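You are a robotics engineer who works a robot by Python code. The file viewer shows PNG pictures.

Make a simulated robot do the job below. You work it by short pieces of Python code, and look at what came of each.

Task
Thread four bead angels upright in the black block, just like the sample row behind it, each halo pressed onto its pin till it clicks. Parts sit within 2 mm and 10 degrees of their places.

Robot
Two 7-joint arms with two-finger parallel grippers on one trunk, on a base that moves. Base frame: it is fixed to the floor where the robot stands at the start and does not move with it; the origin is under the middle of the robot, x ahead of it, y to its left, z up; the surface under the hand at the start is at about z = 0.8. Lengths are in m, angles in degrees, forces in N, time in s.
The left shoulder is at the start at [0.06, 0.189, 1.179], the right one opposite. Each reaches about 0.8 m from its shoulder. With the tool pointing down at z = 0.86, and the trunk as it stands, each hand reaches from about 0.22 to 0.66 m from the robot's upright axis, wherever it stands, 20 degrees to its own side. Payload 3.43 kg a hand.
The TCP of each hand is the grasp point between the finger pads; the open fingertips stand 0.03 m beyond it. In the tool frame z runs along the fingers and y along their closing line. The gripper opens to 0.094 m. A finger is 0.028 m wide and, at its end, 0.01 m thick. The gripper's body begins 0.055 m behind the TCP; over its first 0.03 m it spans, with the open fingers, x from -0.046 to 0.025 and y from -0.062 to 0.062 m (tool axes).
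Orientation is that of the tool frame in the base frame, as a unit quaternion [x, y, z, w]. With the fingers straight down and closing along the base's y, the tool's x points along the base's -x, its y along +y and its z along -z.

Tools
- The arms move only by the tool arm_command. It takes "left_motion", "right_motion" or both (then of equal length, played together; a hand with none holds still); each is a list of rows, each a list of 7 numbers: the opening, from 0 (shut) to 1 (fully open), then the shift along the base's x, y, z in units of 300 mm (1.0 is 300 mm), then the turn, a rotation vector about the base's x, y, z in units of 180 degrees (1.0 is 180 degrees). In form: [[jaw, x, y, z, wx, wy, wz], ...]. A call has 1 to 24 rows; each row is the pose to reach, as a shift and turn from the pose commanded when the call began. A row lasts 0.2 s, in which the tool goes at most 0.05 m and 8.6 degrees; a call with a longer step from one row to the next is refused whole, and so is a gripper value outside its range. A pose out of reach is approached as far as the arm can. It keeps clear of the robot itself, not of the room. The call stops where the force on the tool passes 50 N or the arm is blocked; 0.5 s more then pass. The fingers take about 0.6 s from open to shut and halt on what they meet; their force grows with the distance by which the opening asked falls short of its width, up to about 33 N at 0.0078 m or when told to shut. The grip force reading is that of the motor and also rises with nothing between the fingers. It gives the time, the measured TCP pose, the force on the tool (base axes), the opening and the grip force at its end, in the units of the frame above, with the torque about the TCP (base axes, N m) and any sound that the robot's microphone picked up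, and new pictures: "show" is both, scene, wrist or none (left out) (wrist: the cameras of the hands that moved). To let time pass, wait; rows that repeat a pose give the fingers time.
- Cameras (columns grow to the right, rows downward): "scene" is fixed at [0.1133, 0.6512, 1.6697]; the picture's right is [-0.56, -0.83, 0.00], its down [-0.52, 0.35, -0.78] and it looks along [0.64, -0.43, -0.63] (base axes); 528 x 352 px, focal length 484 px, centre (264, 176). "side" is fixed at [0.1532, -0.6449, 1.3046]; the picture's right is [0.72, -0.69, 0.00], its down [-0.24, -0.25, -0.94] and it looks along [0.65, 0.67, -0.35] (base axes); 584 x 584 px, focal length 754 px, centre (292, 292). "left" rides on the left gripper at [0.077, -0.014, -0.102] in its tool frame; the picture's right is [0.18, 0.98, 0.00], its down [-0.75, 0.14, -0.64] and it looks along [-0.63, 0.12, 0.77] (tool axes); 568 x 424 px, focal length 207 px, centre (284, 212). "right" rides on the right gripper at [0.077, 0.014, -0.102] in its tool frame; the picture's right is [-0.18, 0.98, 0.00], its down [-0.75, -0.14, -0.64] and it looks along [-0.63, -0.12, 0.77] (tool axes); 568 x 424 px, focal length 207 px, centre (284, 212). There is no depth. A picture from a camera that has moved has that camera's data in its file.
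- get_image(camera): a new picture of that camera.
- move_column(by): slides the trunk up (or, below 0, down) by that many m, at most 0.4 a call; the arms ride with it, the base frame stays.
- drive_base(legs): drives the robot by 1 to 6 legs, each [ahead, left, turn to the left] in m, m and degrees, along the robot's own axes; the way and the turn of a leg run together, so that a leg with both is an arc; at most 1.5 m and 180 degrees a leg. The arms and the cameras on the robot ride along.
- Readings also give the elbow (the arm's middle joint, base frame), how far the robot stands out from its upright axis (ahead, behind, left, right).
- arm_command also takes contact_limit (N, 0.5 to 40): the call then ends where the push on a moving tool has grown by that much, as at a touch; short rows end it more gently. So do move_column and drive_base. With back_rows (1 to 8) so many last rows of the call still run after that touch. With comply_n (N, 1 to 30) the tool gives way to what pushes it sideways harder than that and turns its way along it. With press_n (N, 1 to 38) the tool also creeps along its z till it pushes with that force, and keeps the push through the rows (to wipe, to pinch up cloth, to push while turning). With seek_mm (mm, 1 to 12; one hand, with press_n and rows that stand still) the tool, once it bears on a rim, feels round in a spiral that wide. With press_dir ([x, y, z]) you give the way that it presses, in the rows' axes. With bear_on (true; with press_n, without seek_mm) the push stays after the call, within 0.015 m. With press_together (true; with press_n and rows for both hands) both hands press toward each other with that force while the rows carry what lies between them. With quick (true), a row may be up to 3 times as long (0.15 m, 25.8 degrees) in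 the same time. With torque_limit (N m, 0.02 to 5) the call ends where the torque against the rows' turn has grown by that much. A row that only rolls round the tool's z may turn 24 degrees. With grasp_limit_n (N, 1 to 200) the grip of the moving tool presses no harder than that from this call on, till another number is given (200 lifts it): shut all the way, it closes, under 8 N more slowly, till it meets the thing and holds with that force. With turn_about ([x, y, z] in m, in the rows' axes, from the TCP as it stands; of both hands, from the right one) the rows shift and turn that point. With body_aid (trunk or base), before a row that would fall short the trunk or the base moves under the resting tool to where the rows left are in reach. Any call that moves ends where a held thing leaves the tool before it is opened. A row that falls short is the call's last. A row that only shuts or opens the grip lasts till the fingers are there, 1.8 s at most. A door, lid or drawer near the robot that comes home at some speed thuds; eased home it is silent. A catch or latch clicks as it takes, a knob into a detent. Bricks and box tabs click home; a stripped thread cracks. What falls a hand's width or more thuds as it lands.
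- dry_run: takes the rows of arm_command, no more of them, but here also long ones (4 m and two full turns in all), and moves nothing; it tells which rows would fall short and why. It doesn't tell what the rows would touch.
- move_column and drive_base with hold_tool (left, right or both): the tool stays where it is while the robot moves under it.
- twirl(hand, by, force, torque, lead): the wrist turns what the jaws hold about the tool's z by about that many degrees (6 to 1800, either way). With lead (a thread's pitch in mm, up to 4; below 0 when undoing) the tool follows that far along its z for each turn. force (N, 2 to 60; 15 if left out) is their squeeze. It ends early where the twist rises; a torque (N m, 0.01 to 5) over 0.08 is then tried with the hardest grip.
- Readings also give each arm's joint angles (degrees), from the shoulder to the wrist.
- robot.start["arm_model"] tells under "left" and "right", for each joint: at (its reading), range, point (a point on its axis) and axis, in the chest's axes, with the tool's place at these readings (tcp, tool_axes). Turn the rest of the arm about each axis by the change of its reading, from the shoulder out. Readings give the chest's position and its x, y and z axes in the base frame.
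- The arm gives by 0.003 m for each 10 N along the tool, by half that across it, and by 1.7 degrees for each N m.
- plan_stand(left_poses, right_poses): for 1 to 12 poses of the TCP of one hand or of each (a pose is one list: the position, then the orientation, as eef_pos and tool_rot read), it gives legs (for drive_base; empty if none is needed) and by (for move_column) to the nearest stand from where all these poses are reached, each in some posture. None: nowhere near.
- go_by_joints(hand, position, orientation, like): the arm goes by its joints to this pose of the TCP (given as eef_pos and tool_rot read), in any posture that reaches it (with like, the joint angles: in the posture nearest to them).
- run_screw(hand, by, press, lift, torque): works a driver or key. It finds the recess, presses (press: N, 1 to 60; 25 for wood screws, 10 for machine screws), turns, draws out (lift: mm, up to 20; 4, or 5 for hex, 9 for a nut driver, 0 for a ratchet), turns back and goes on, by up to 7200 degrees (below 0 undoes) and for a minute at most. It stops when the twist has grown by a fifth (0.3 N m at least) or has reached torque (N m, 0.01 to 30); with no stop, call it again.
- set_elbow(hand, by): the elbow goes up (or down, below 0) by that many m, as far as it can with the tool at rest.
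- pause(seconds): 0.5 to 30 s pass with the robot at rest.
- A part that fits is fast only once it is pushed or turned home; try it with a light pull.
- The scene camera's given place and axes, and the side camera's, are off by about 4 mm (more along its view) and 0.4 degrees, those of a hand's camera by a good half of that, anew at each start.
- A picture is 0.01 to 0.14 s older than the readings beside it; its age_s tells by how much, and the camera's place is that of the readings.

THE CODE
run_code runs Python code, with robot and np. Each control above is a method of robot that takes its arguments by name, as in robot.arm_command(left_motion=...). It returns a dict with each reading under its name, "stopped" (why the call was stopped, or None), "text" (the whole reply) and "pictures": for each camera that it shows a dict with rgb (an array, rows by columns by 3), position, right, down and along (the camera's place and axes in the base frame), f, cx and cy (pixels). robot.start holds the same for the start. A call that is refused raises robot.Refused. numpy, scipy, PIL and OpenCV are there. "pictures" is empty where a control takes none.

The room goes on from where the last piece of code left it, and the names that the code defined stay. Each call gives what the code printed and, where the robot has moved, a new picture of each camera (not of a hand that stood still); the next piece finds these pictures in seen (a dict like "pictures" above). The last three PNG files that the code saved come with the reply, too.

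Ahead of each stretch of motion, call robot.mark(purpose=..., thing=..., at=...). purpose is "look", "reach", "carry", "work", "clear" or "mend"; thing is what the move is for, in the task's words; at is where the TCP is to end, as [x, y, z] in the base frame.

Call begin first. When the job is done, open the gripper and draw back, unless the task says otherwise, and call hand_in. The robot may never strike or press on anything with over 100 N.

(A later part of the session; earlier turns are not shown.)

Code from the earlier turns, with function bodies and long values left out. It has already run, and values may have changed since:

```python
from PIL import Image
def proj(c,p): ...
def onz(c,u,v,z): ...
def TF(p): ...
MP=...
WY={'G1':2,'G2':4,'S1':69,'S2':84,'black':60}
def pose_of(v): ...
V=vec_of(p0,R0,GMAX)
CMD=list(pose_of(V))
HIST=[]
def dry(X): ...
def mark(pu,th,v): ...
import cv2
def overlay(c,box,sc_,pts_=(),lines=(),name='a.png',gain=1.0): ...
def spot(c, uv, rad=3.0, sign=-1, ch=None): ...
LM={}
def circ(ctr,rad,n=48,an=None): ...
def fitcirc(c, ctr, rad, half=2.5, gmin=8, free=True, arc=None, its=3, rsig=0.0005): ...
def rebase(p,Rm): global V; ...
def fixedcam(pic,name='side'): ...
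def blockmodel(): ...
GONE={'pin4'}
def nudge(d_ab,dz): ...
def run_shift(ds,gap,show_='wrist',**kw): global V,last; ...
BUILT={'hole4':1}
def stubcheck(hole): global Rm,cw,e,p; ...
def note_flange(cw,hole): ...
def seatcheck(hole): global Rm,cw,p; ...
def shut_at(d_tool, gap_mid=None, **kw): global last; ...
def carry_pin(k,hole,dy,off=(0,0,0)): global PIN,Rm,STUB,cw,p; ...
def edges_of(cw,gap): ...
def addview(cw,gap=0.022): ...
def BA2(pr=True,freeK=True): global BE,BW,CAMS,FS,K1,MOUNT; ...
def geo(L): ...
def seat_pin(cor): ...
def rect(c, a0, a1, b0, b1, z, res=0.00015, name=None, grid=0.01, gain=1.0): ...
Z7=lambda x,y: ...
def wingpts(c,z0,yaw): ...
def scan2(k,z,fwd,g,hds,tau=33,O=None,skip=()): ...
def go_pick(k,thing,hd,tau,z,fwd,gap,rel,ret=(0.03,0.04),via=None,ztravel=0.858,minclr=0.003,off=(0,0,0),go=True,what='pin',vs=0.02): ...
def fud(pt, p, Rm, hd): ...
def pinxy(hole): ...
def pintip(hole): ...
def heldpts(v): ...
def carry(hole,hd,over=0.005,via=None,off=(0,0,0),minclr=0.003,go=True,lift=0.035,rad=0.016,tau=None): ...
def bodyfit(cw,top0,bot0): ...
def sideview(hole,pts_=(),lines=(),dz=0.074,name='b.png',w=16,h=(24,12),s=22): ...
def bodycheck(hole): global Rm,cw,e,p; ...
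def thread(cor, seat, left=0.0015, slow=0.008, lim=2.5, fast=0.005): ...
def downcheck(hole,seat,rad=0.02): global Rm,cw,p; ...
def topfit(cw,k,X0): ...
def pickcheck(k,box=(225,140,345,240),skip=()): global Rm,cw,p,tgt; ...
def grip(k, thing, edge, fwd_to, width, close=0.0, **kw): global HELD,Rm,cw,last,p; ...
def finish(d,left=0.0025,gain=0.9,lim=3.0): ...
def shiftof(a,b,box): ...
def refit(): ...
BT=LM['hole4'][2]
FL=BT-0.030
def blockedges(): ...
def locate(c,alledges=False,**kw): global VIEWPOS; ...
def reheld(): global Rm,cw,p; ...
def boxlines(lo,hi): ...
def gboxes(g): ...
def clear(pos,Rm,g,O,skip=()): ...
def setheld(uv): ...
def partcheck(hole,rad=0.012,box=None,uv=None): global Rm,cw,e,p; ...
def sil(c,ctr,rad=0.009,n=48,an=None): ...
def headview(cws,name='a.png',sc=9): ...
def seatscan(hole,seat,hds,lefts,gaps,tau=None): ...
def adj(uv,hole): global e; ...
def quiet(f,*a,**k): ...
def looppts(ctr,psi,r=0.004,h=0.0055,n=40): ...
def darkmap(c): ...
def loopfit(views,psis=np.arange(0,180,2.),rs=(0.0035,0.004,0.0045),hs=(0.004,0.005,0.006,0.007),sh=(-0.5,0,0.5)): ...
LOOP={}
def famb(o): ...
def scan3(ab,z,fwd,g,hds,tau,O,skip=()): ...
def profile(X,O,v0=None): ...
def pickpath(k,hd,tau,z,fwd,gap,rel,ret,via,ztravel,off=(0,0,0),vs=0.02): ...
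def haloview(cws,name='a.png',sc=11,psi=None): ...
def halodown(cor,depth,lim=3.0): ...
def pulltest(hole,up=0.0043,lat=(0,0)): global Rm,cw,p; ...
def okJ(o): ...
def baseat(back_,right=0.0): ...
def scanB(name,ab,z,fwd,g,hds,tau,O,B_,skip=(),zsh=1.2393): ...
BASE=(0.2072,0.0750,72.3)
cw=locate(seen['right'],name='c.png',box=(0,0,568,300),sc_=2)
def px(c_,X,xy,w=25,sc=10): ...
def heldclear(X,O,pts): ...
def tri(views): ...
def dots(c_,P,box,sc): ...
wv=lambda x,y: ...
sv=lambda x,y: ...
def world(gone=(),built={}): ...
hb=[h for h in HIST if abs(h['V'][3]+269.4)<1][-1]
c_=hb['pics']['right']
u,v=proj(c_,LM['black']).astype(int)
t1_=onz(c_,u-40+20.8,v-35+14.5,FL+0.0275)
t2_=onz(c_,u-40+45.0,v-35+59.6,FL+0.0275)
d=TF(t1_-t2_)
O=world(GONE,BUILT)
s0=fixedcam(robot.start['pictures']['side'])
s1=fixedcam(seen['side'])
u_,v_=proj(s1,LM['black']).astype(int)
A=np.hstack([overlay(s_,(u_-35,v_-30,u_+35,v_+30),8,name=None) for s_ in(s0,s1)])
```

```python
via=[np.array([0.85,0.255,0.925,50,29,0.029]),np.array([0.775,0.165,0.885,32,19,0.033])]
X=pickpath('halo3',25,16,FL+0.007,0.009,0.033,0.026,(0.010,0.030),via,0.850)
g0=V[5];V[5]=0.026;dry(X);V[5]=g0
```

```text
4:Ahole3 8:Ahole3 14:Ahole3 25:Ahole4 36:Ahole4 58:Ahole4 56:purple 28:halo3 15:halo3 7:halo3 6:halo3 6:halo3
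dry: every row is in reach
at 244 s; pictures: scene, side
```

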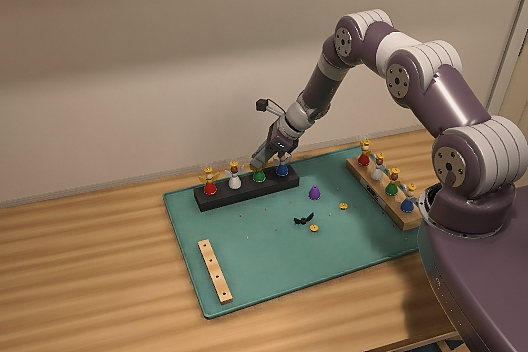

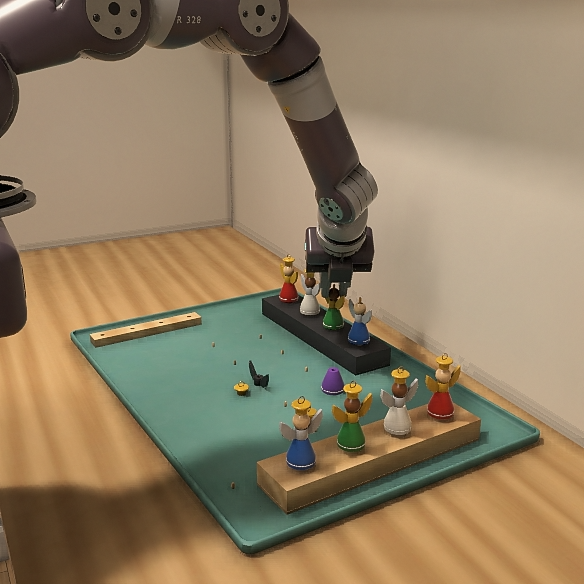

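```python
go_pick('halo3','halo',25,16,FL+0.007,0.009,0.033,0.026,ret=(0.010,0.030),via=via,ztravel=0.850,what='dark head')
```

```text
rows 12 clearance 4.1 mm Ahole3 row 0.0
open: gap 0.028 [0.2, 0.6, 0.8] None []
t 248.4 V [ 0.743   0.1321  0.8101 25.     16.      0.033 ] res [ 2.26  0.21  1.73  0.17 -0.27  0.35] F [0.1, -0.4, -0.3] gap 0.0329 0.0 J [94.0, 38.4, 60.8, 73.1, 123.0, 10.9, 23.3] chest z 1.2411
at 248 s; pictures: scene, right, side
```

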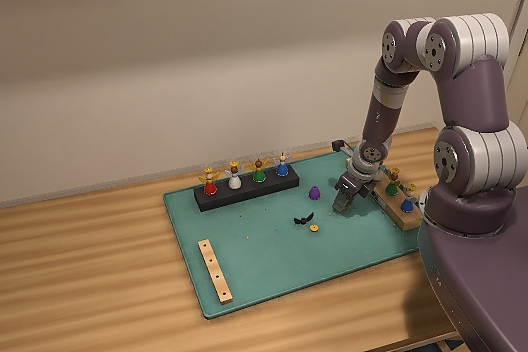

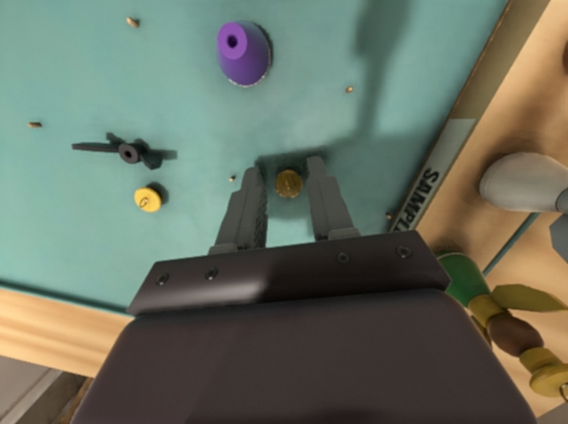

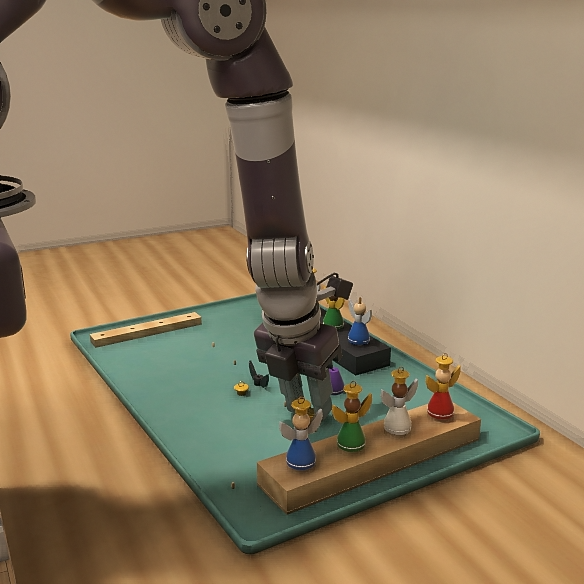

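```python
pickcheck('halo3',box=(240,135,335,225))
cs=fixedcam(seen['side']);overlay(cs,(265,240,395,370),7,name='b.png',gain=1.2)
```

```text
located: vs readings [ 0.2 -0.5  0.7] [-0.06  0.12 -0.03] vs cmd [0.13 1.18 2.19] [ 0.05 -0.08  0.29]
   [('purple', [-0.0, -0.0]), ('black', [0.4, 0.0]), ('halo2', [-0.4, 0.0])] edges []
halo3 seen - map [0.63 0.2  0.  ] ahead, across, up [9.04 1.64 1.6 ] edge over floor 9.2
at 248 s; pictures: a.png, b.png
```

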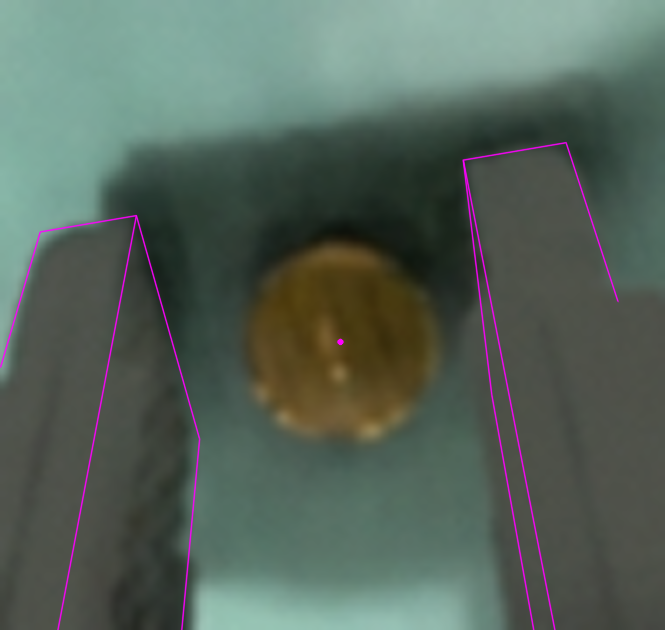

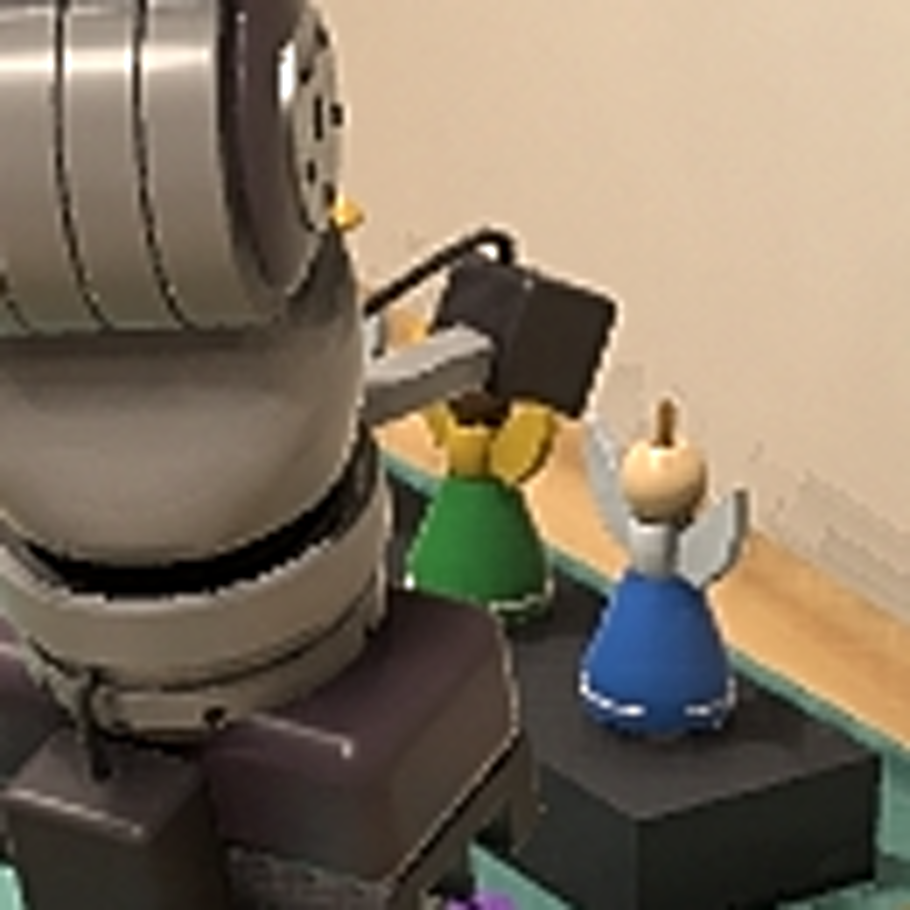

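```python
grip('halo3','halo',0.0032,0.0085,0.021,grasp_limit_n=30)
haloview([cw],psi=35)
```

```text
shut: gap 0.0198 force 33.8 [-0.3, -0.1, 2.6] None
located: vs readings [0.4 0.5 0.1] [-0.03  0.05 -0.02] vs cmd [ 0.96 -0.15 -0.23] [-0.04  0.01  0.02]
   [('purple', [0.0, -0.0]), ('black', [0.2, 0.3]), ('halo2', [-0.2, -0.2])] edges []
held: top px [286.44 187.86] moved [ 0.58 -0.35  0.  ] ahead, across, up [8.06 0.03 7.82] edge over floor 3.0
at 250 s; pictures: scene, right, side, a.png
```

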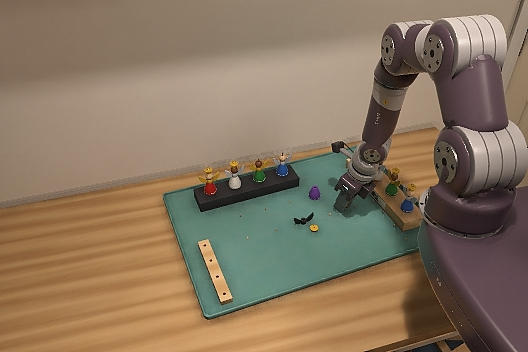

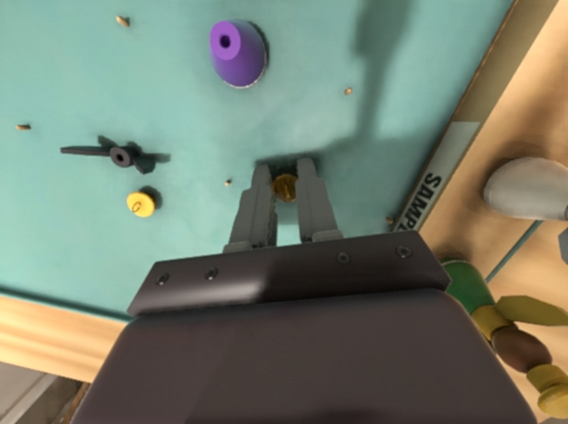

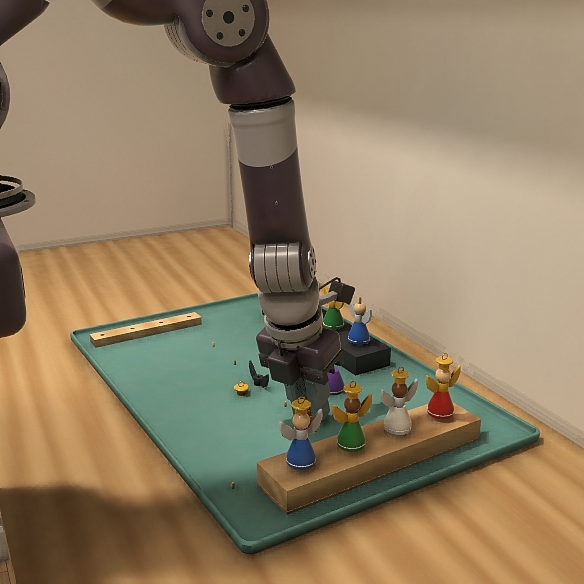

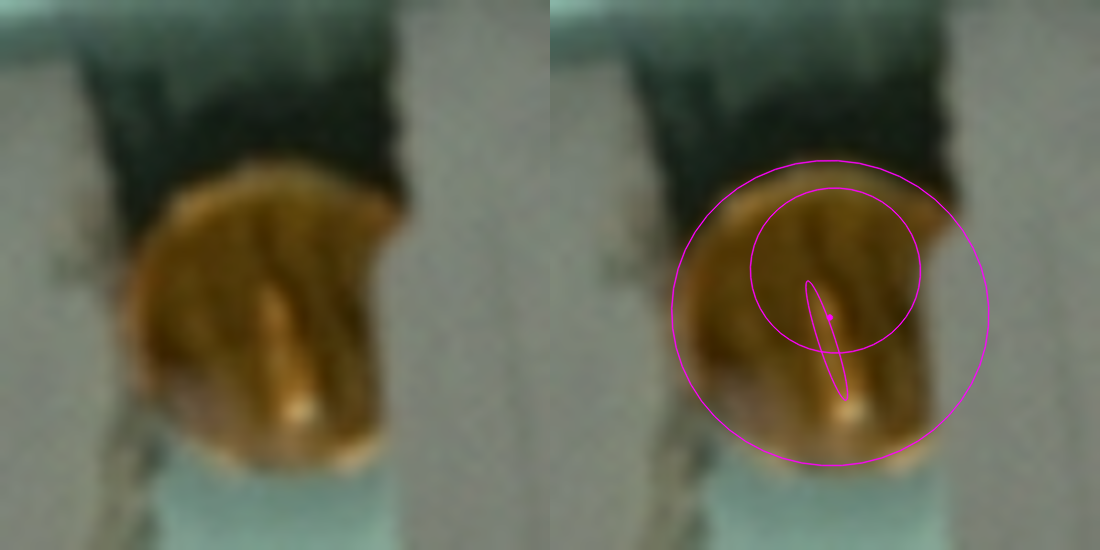

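```python
setheld((286.5,188.3));print(V)
carry('hole3',V[3]+55.5,rad=0.011,lift=0.05,over=0.005,via=[np.array([0.82,0.22,0.915,55,V[4],0])])
```

```text
[7.72 0.02 7.82]
[ 0.74529998  0.13184379  0.80604639 25.30460866 16.07555962  0.        ]
rows 16 clearance 9.5 mm Ahole3 row 16.7
held part clearance 5.0 Ahole3
t 254.2 V [ 0.9051  0.3041  0.915  80.8046 16.0756  0.    ] res [-1.4  -1.06 -1.15  0.14  0.3  -0.04] F [-0.1, -0.1, 0.2] gap 0.0198 32.8 J [75.0, 76.7, -12.9, 72.7, 23.7, 40.7, 91.7] chest z 1.2411
at 254 s; pictures: scene, right, side
```

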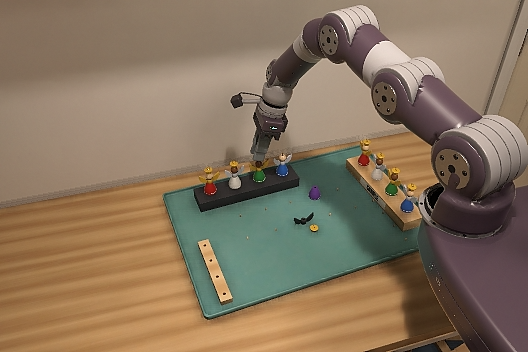

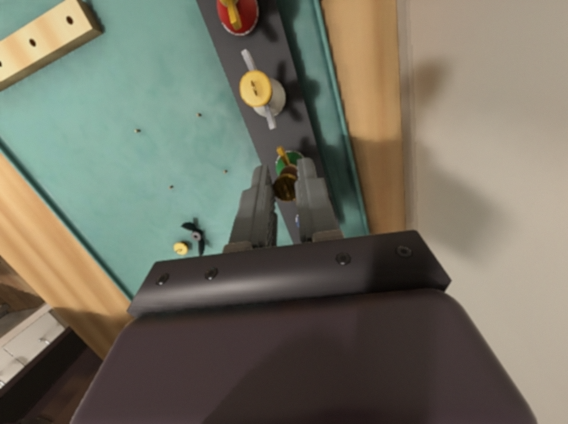

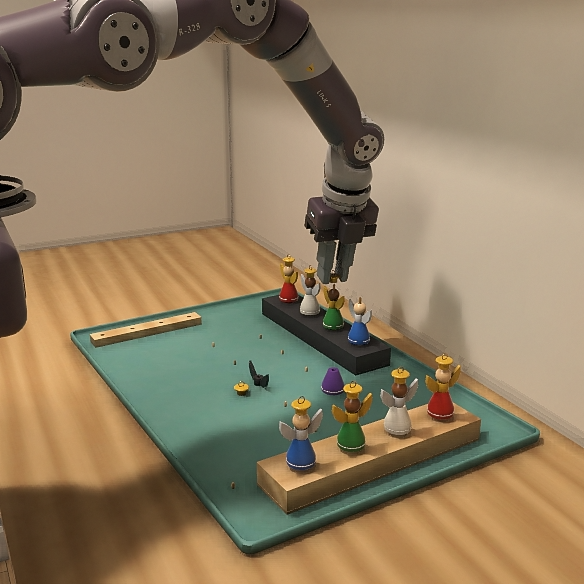

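```python
partcheck('hole3',rad=0.012);haloview([cw],psi=90.6)
```

```text
located: vs readings [ 9.1  3.1 -0.5] [-1.    4.17 -0.04] vs cmd [ 4.16  2.5  -2.11] [-0.99  4.48 -0.1 ]
   [('black', [-0.5, 0.1])] edges [(32, -0.09), (38, -0.15)]
top px fit [285.65 188.96] used [286.5 188.3] bottom - tip [3.93 2.44 2.71]
at 254 s; pictures: c.png, b.png, a.png
```

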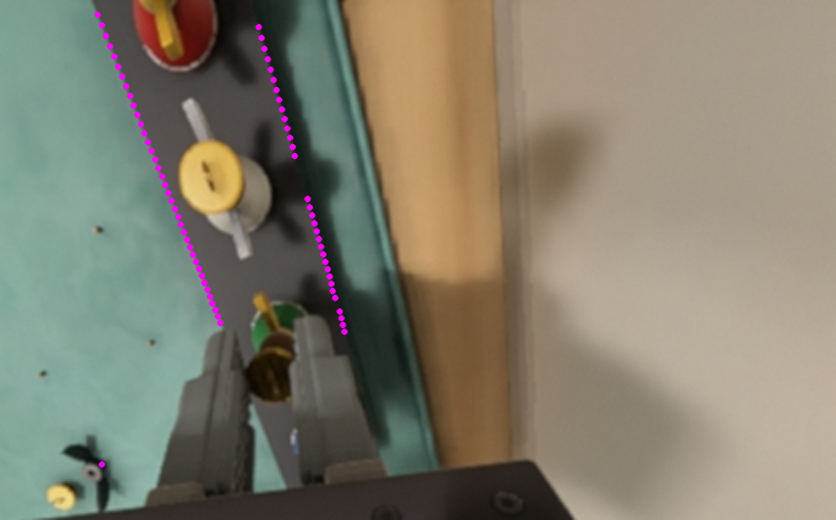

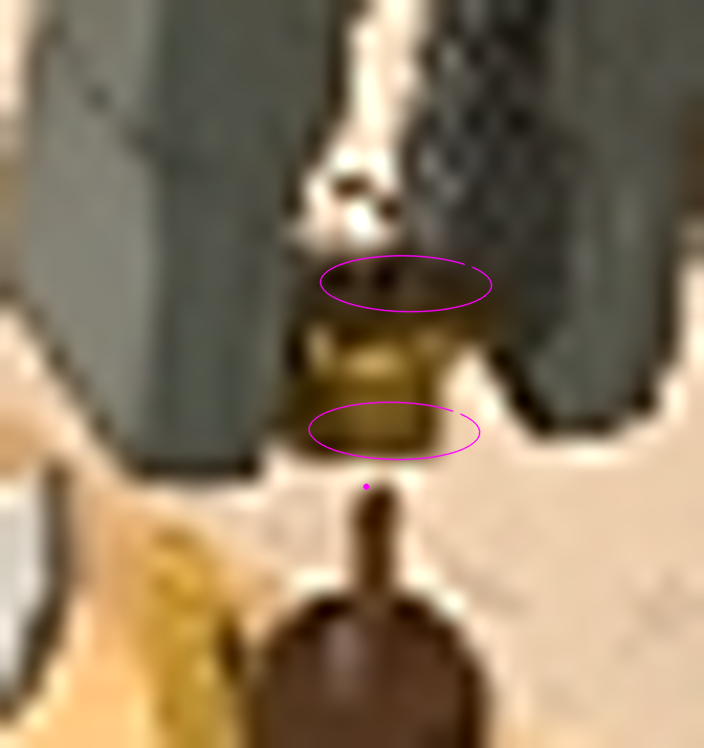

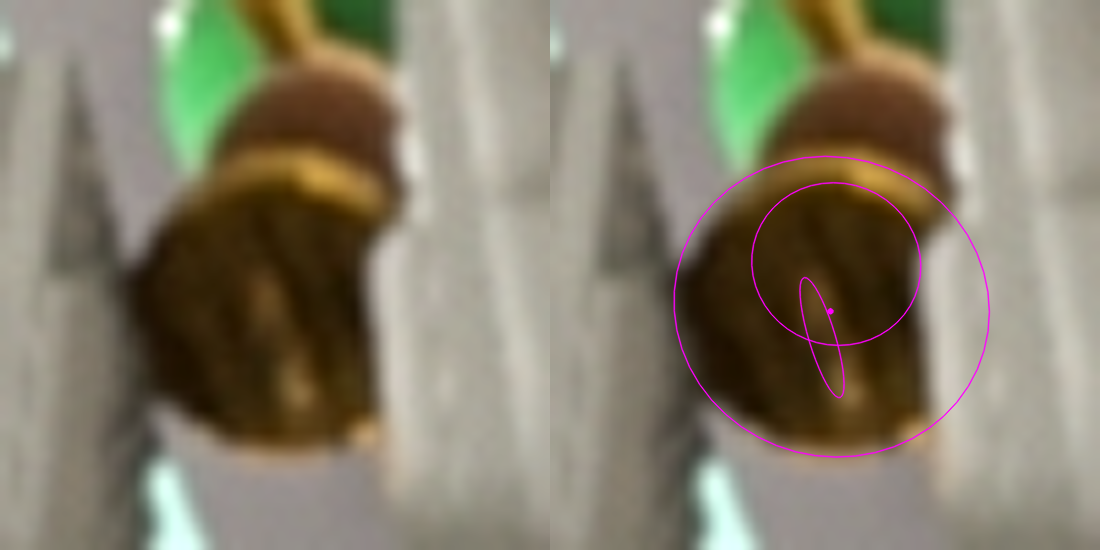

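```python
_locate1=locate
def locate(c,skip=(),**kw): return _locate1(c,skip=tuple(skip)+('black',),**kw)
partcheck('hole3',rad=0.012)
F=fitcirc(cw,LM['halo2'],0.0102,half=3,rsig=0.0002);print('halo2 seen-map',np.round(TF(F['c']-LM['halo2'])*1000,2),F['n'])
q=spot(cw['raw'],proj(cw,LM['black']),2.5);print('black seen-map',np.round(TF(onz(cw,*q,LM['black'][2])-LM['black'])*1000,2))
Xh=np.array([*pinxy('hole2')[:2],BT+0.0768]);F=fitcirc(cw,Xh,0.0102,half=3,rsig=0.0002);print('white halo seen-pin',np.round(TF(F['c']-Xh)*1000,2),F['n'],F['r'])
overlay(cw,(250,135,330,215),10,pts_=[proj(cw,np.array([*pinxy('hole3')[:2],BT+0.0646]))],lines=[sil(cw,np.array([*pinxy('hole3')[:2],BT+0.0561])),proj(cw,circ(np.array([*pinxy('hole3')[:2],BT+0.0085]),0.016))],name='a.png',gain=1.5)
```

```text
located: vs readings [ 0.8  0.  -0.4] [-0.04 -0.03 -0.04] vs cmd [-1.77 -0.03 -2.19] [-0.02  0.28 -0.09]
   [] edges [(32, -0.04), (38, 0.01)]
top px fit [285.56 188.87] used [286.5 188.3] bottom - tip [-1.77 -0.03  2.8 ]
halo2 seen-map [0.84 0.   0.  ] 45
black seen-map [ 0.46 -0.32  0.  ]
white halo seen-pin [-0.34 -0.51  0.  ] 55 0.01038827270576656
at 254 s; pictures: c.png, b.png, a.png
```

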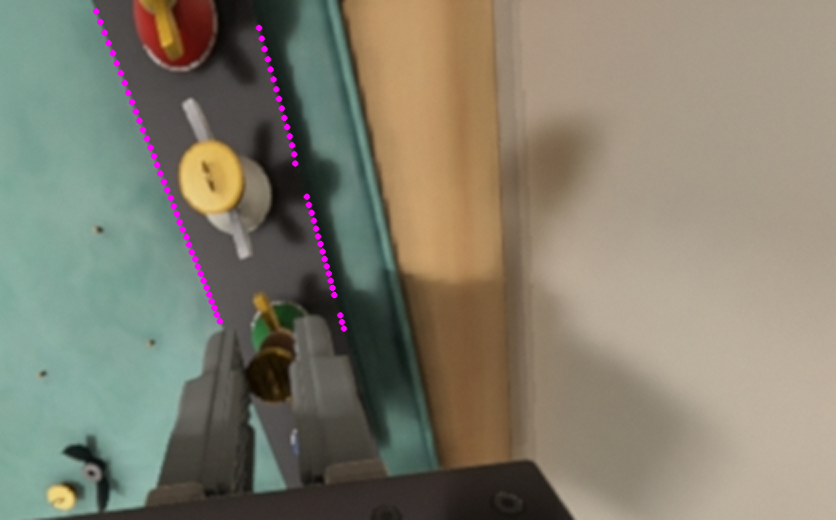

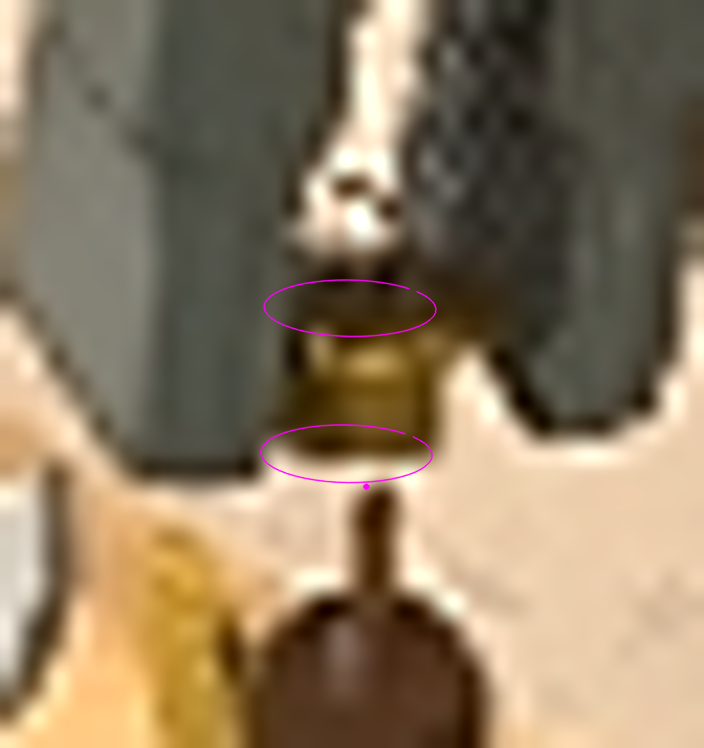

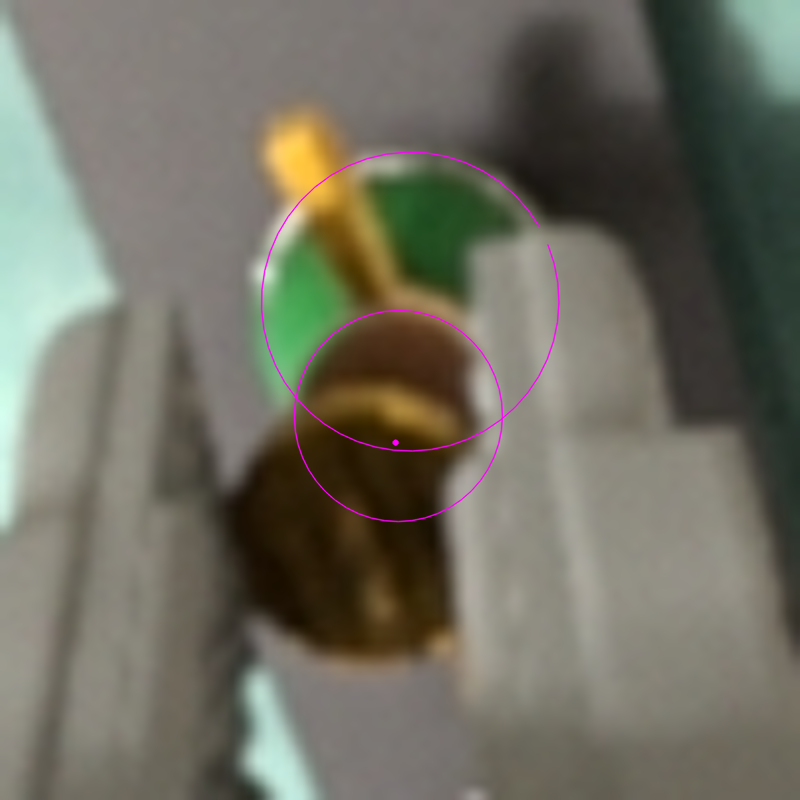

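```python
o=halodown([0.0015,0.0002],0.0108,lim=6.0)
print(o['right_eef_pos'])
PRE=locate(o['pictures']['right'],name=None,hide=[HELD['bot']+circ([0,0,0.005],0.012,12)@CMD[1]]);cw=PRE;p,Rm=cw['tool']
print('bottom over block',np.round(TF(p+Rm@HELD['bot']-np.array([*pinxy('hole3')[:2],BT]))*1000,2));haloview([cw])
```

```text
t 256.8 V [ 0.9048  0.3042  0.8993 80.7118 16.008   0.    ] F [-0.4, 0.5, 4.2] M [0.05, 0.02, 0.0] gap 0.0198 33.3 J [75.2, 78.7, -12.6, 70.5, 24.1, 40.6, 91.2]
heard: snap
[0.952, 0.1001, 0.9341]
located: vs readings [ 0.5  0.  -0. ] [-0.03 -0.01  0.02] vs cmd [ 0.3  -0.25  2.13] [ 0.1  -0.09 -0.  ]
   [] edges [(34, -0.02), (31, 0.01)]
bottom over block [ 4.000e-02 -8.000e-02  6.534e+01]
at 257 s; pictures: scene, right, side, a.png
```

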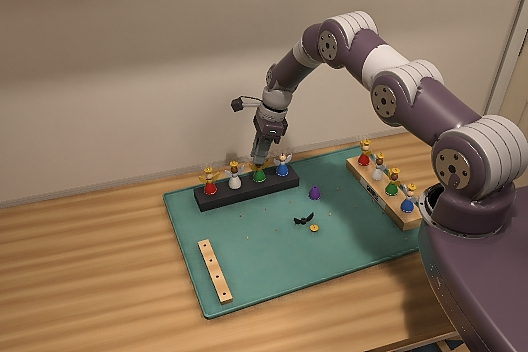

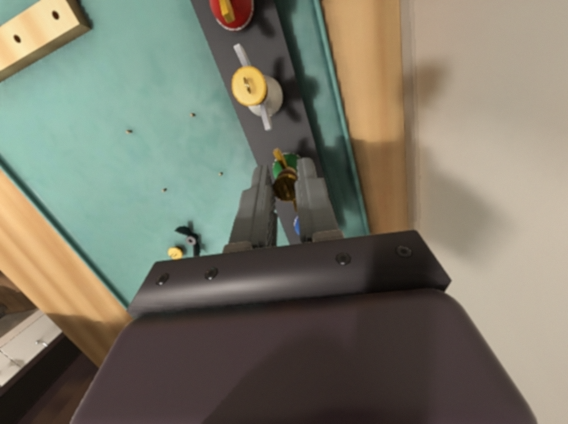

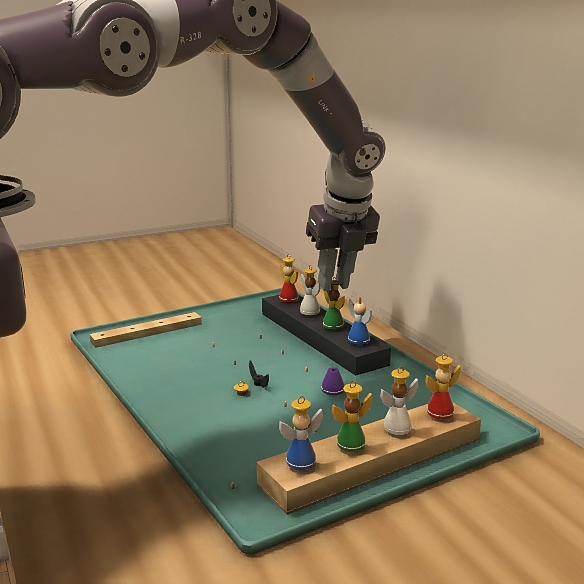

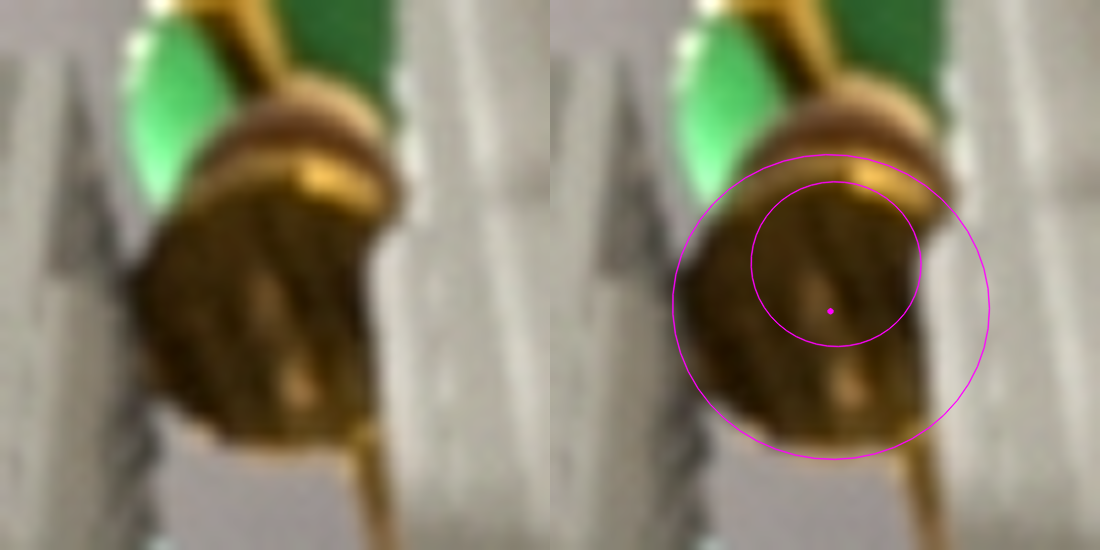

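```python
SIDE0=seen['side']
pulltest('hole3',0.0046)
s1=robot.get_image(camera='side')['pictures']['side']
def sidepair(hole,s0,s1):
    u,v=proj(fixedcam(s0),np.array([*pinxy(hole)[:2],BT+0.035])).astype(int);A=np.hstack([overlay(fixedcam(s_),(u-20,v-32,u+20,v+32),12,name=None,gain=1.3) for s_ in(s0,s1)])
    for y in range(0,A.shape[0],96): cv2.line(A,(440,y),(520,y),(255,0,255),1)
    Image.fromarray(A).save('b.png')
    g=lambda s_:s_['rgb'][v-2:v+24,u-13:u+13].astype(np.float32).mean(2)
    M=np.eye(2,3,dtype=np.float32);cv2.findTransformECC(g(s0),g(s1),M,cv2.MOTION_TRANSLATION);print('body shift px',M[:,2])
sidepair('hole3',SIDE0,s1)
```

```text
t 257.8 V [ 0.9048  0.3042  0.9039 80.7118 16.008   0.    ] F [0.5, 0.7, -0.5] M [0.01, 0.04, 0.0] gap 0.0198 32.6 J [75.1, 78.1, -12.6, 70.9, 23.7, 40.7, 91.6]
located: vs readings [ 0.5  0.  -1.1] [-0.04 -0.02  0.01] vs cmd [ 0.37 -0.9   0.66] [-0.01 -0.08 -0.  ]
   [] edges [(34, -0.06), (34, -0.01)]
rose [ 0.08 -0.59  3.13] by readings 4.3
body shift px [ 0.04382015 -1.101477  ]
at 258 s; pictures: scene, side, a.png, b.png
```

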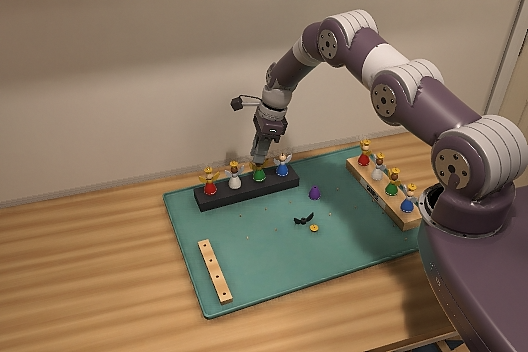

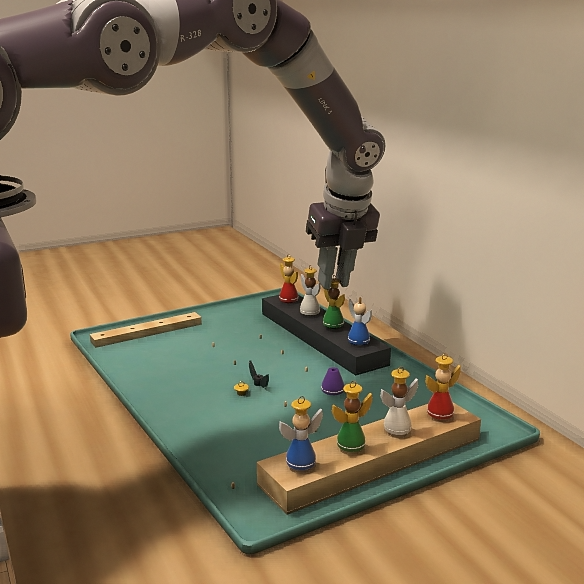

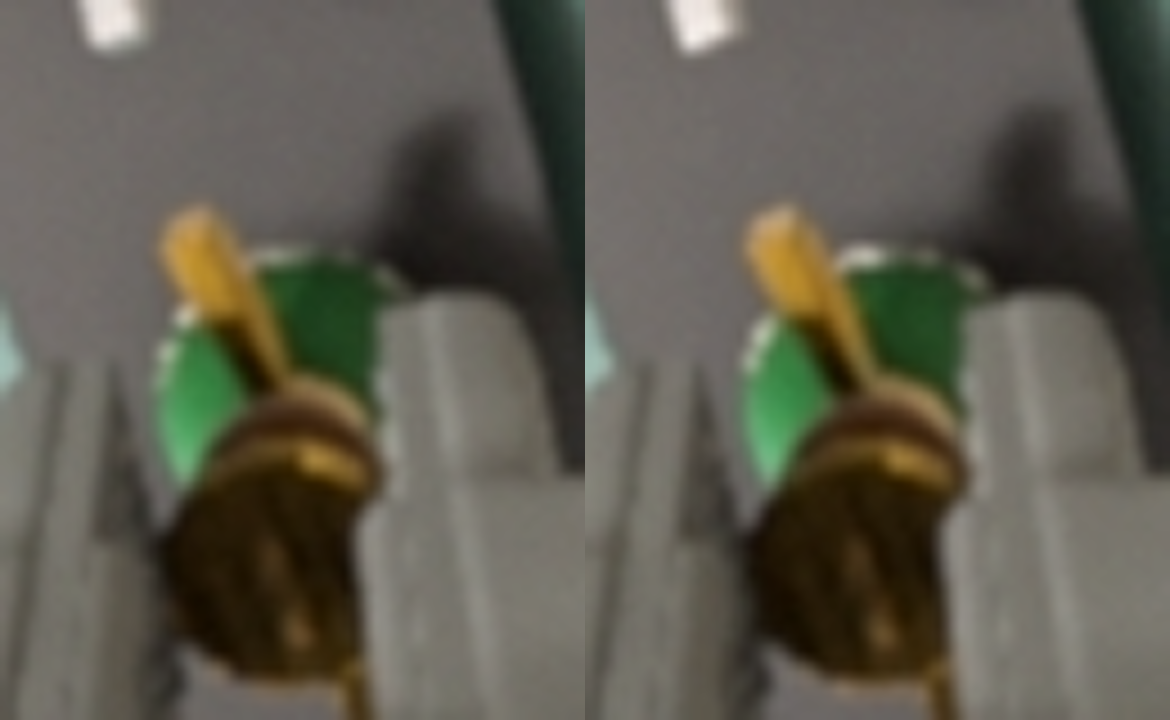

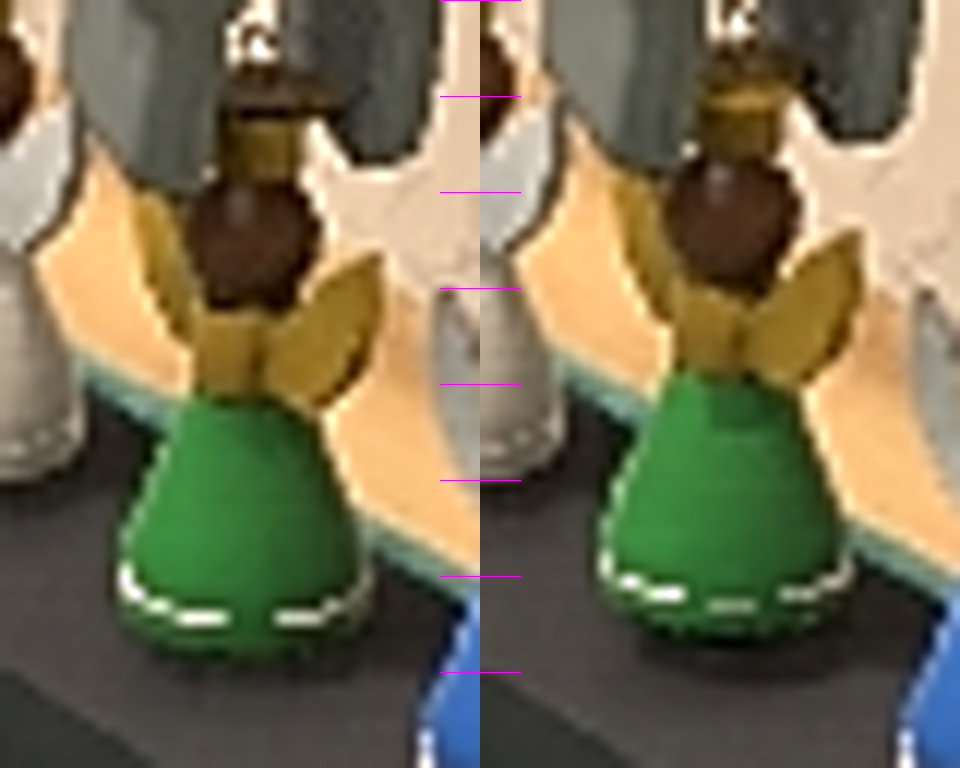

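```python
rebase(p,Rm)
mark('work','halo',nudge(np.array([0.0,0.0003]),-0.0034))
o=run_shift([[0,0.0003,-0.002],[0,0.0003,-0.0034]],0.0,show_='none')
V[2]=BT+0.0653+0.003;CMD[:]=pose_of(V)
BUILT['hole3']=5
via=[np.array([0.86,0.29,0.938,100,15,0.034]),np.array([0.745,0.245,0.895,152,15,0.032])]
X=pickpath('halo2',164,15,FL+0.007,0.009,0.032,0.034,(0.004,0.036),via,0.855)
go_pick('halo2','halo',164,15,FL+0.007,0.009,0.032,0.034,ret=(0.004,0.036),via=via,ztravel=0.855,what='halo',minclr=0.0045)
```

```text
t 258.4 V [ 0.9052  0.3036  0.9011 80.7096 16.0145  0.    ] F [-0.2, 0.1, -0.3] M [0.02, 0.01, -0.01] gap 0.0198 32.8 J [75.0, 78.6, -12.5, 70.5, 23.7, 40.7, 91.7]
6:Ahole3 8:Ahole3 13:Ahole3 19:Ahole3 22:Ahole3 30:Ahole3 41:Ahole3 55:Ahole3 72:Ahole3 79:black 71:black 60:black 43:black 26:black 13:halo2 6:halo2 6:halo2 6:halo2
rows 18 clearance 5.5 mm halo2 row 17.3
open: gap 0.0348 [0.2, 0.9, 0.1] None []
t 263.3 V [7.158e-01 2.395e-01 8.101e-01 1.640e+02 1.500e+01 3.200e-02] res [ 1.29 -1.59  0.73 -0.15  0.19 -0.02] F [-0.1, -0.3, -0.7] gap 0.0326 0.0 J [75.3, 70.5, 4.0, 96.6, 16.2, 23.6, 10.0] chest z 1.2407
at 263 s; pictures: scene, right, side
```

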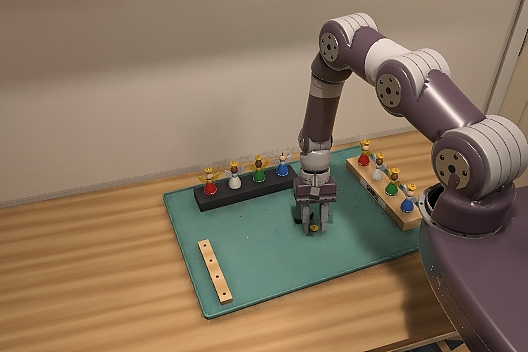

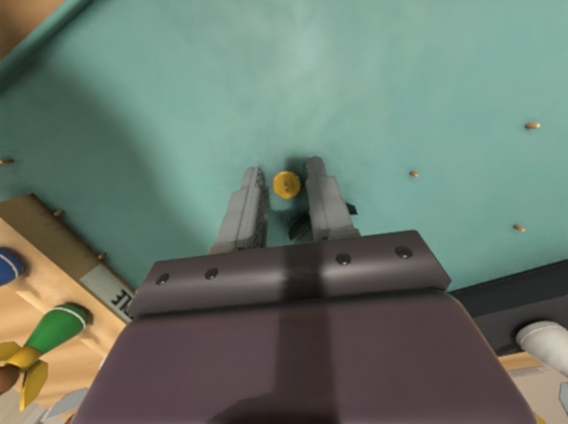

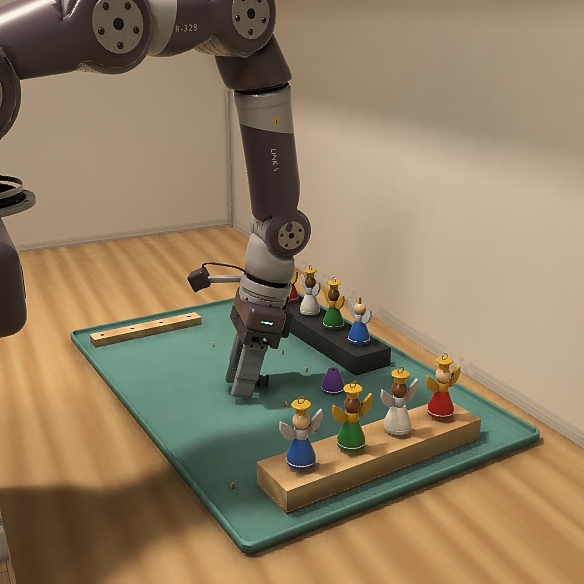

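```python
pickcheck('halo2',box=(240,135,335,225))
cs=fixedcam(seen['side']);overlay(cs,(265,240,395,370),7,name='b.png',gain=1.2)
```

```text
located: vs readings [-0.2 -0.  -0.4] [-0.01  0.02  0.  ] vs cmd [ 0.14  0.03 -0.18] [-0.14  0.19  0.05]
   [] edges [(4, -0.01)]
halo2 seen - map [-0.03 -0.22  0.  ] ahead, across, up [9.09 0.21 3.97] edge over floor 6.8
at 263 s; pictures: a.png, b.png
```

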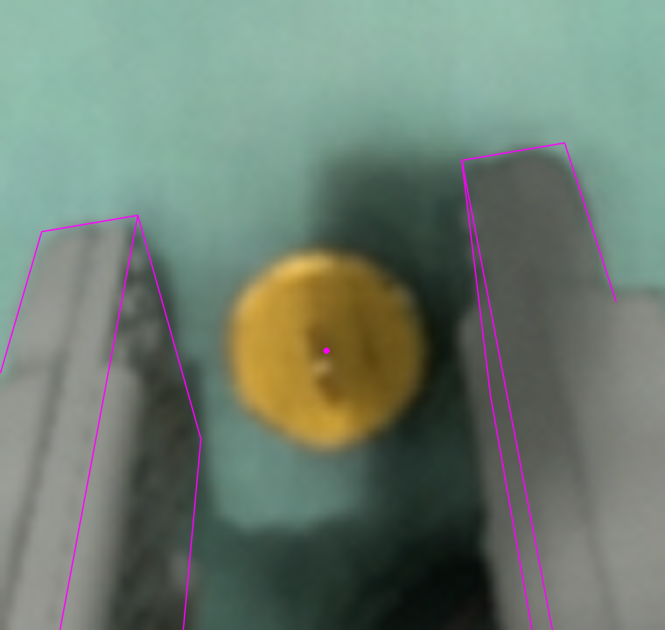

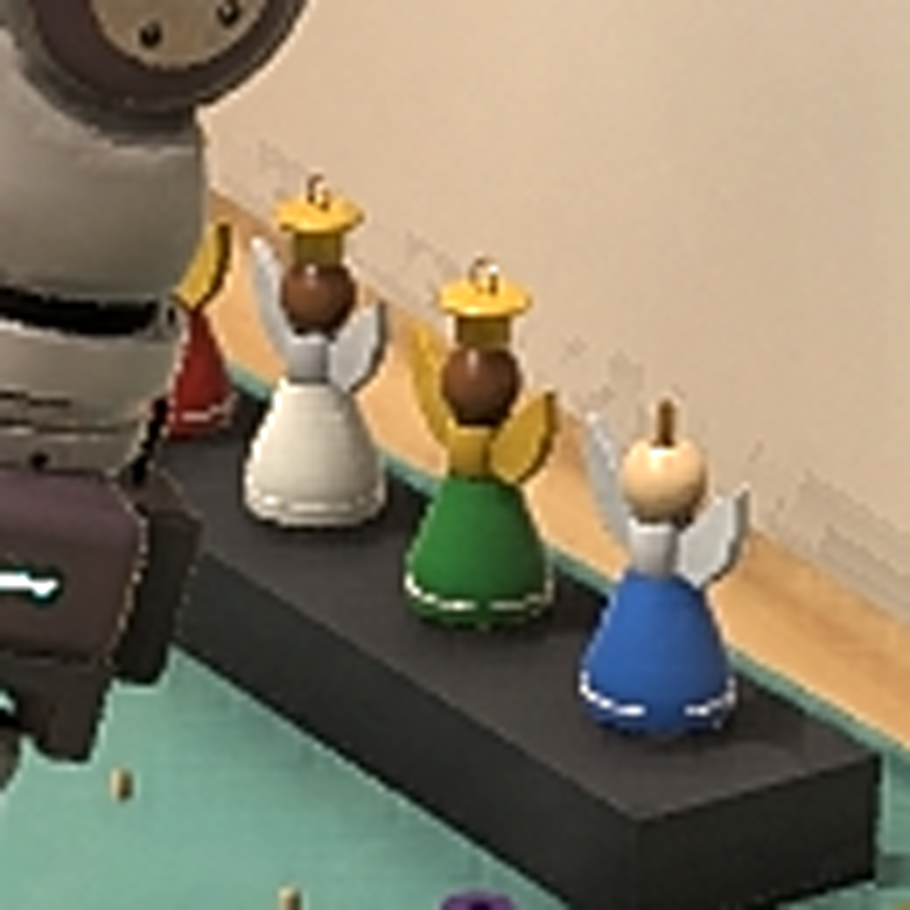

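```python
print('loop',loopfit([(cw,tgt)],psis=np.arange(150,200,1.),rs=(0.004,),hs=(0.0045,0.005),sh=(-1,-0.5,0,0.5,1)))
grip('halo2','halo',0.003,0.0087,0.021,grasp_limit_n=30)
haloview([cw],psi=173)
```

```text
loop (np.float32(10.202808), np.float64(155.0), 0.004, 0.0045)
shut: gap 0.0194 force 33.4 [0.7, 0.0, 1.8] None
located: vs readings [-0.1 -0.  -0.1] [ 0.02  0.01 -0.01] vs cmd [ 0.02  1.6  -0.45] [ 0.02 -0.16 -0.07]
   [] edges [(3, -0.04)]
held: top px [286.81 187.66] moved [0.32 1.91 0.  ] ahead, across, up [8.49 0.37 8.24] edge over floor 2.6
at 265 s; pictures: scene, right, side, a.png
```

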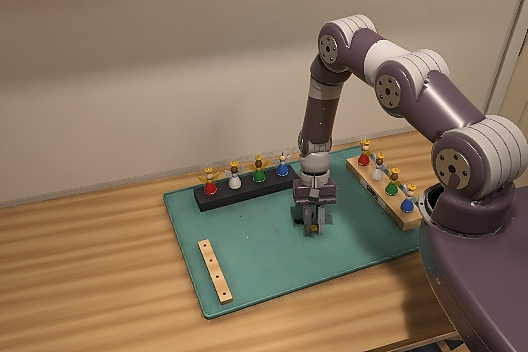

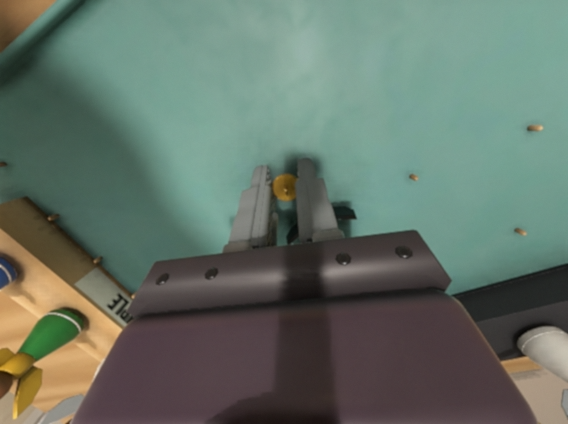

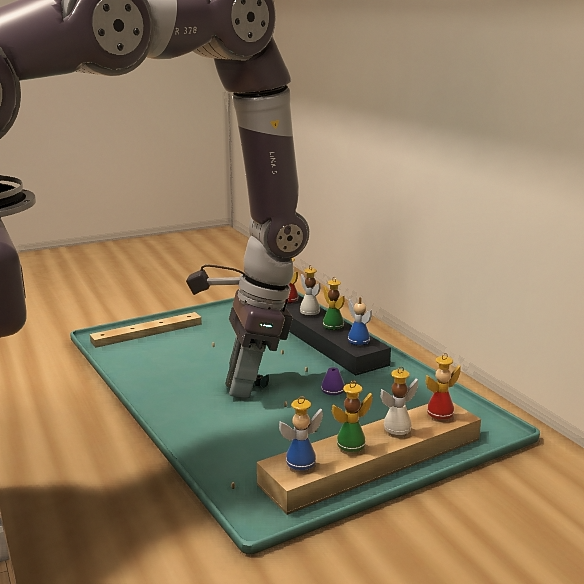

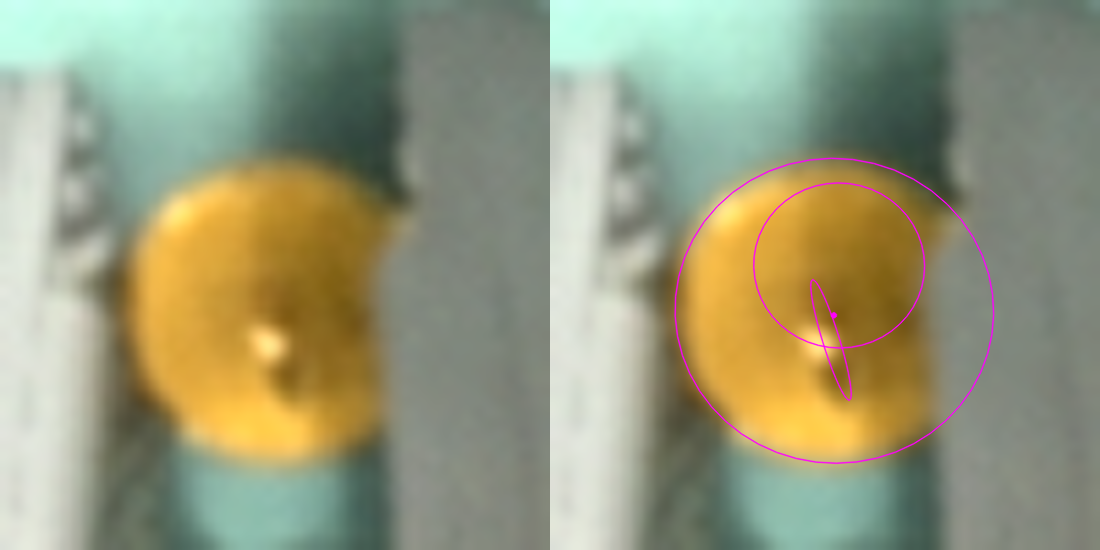

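```python
setheld((286.45,187.9));print(V)
carry('hole4',V[3]-82,rad=0.011,lift=0.06,over=0.005,via=[np.array([0.79,0.238,0.91,130,V[4],0])])
```

```text
[8.36 0.08 8.24]
[  0.71564391   0.24143507   0.80562699 163.9770765   14.99995276
   0.        ]
rows 19 clearance 9.3 mm Ahole4 row 19.7
held part clearance 5.0 Ahole4
t 268.7 V [ 0.9058  0.2351  0.9146 81.9771 15.      0.    ] res [ 0.89 -2.19 -0.23 -0.28 -0.09  0.07] F [-0.1, 0.0, -0.3] gap 0.0194 33.2 J [82.1, 72.9, -7.3, 71.5, 22.0, 42.1, 84.3] chest z 1.2403
at 269 s; pictures: scene, right, side
```

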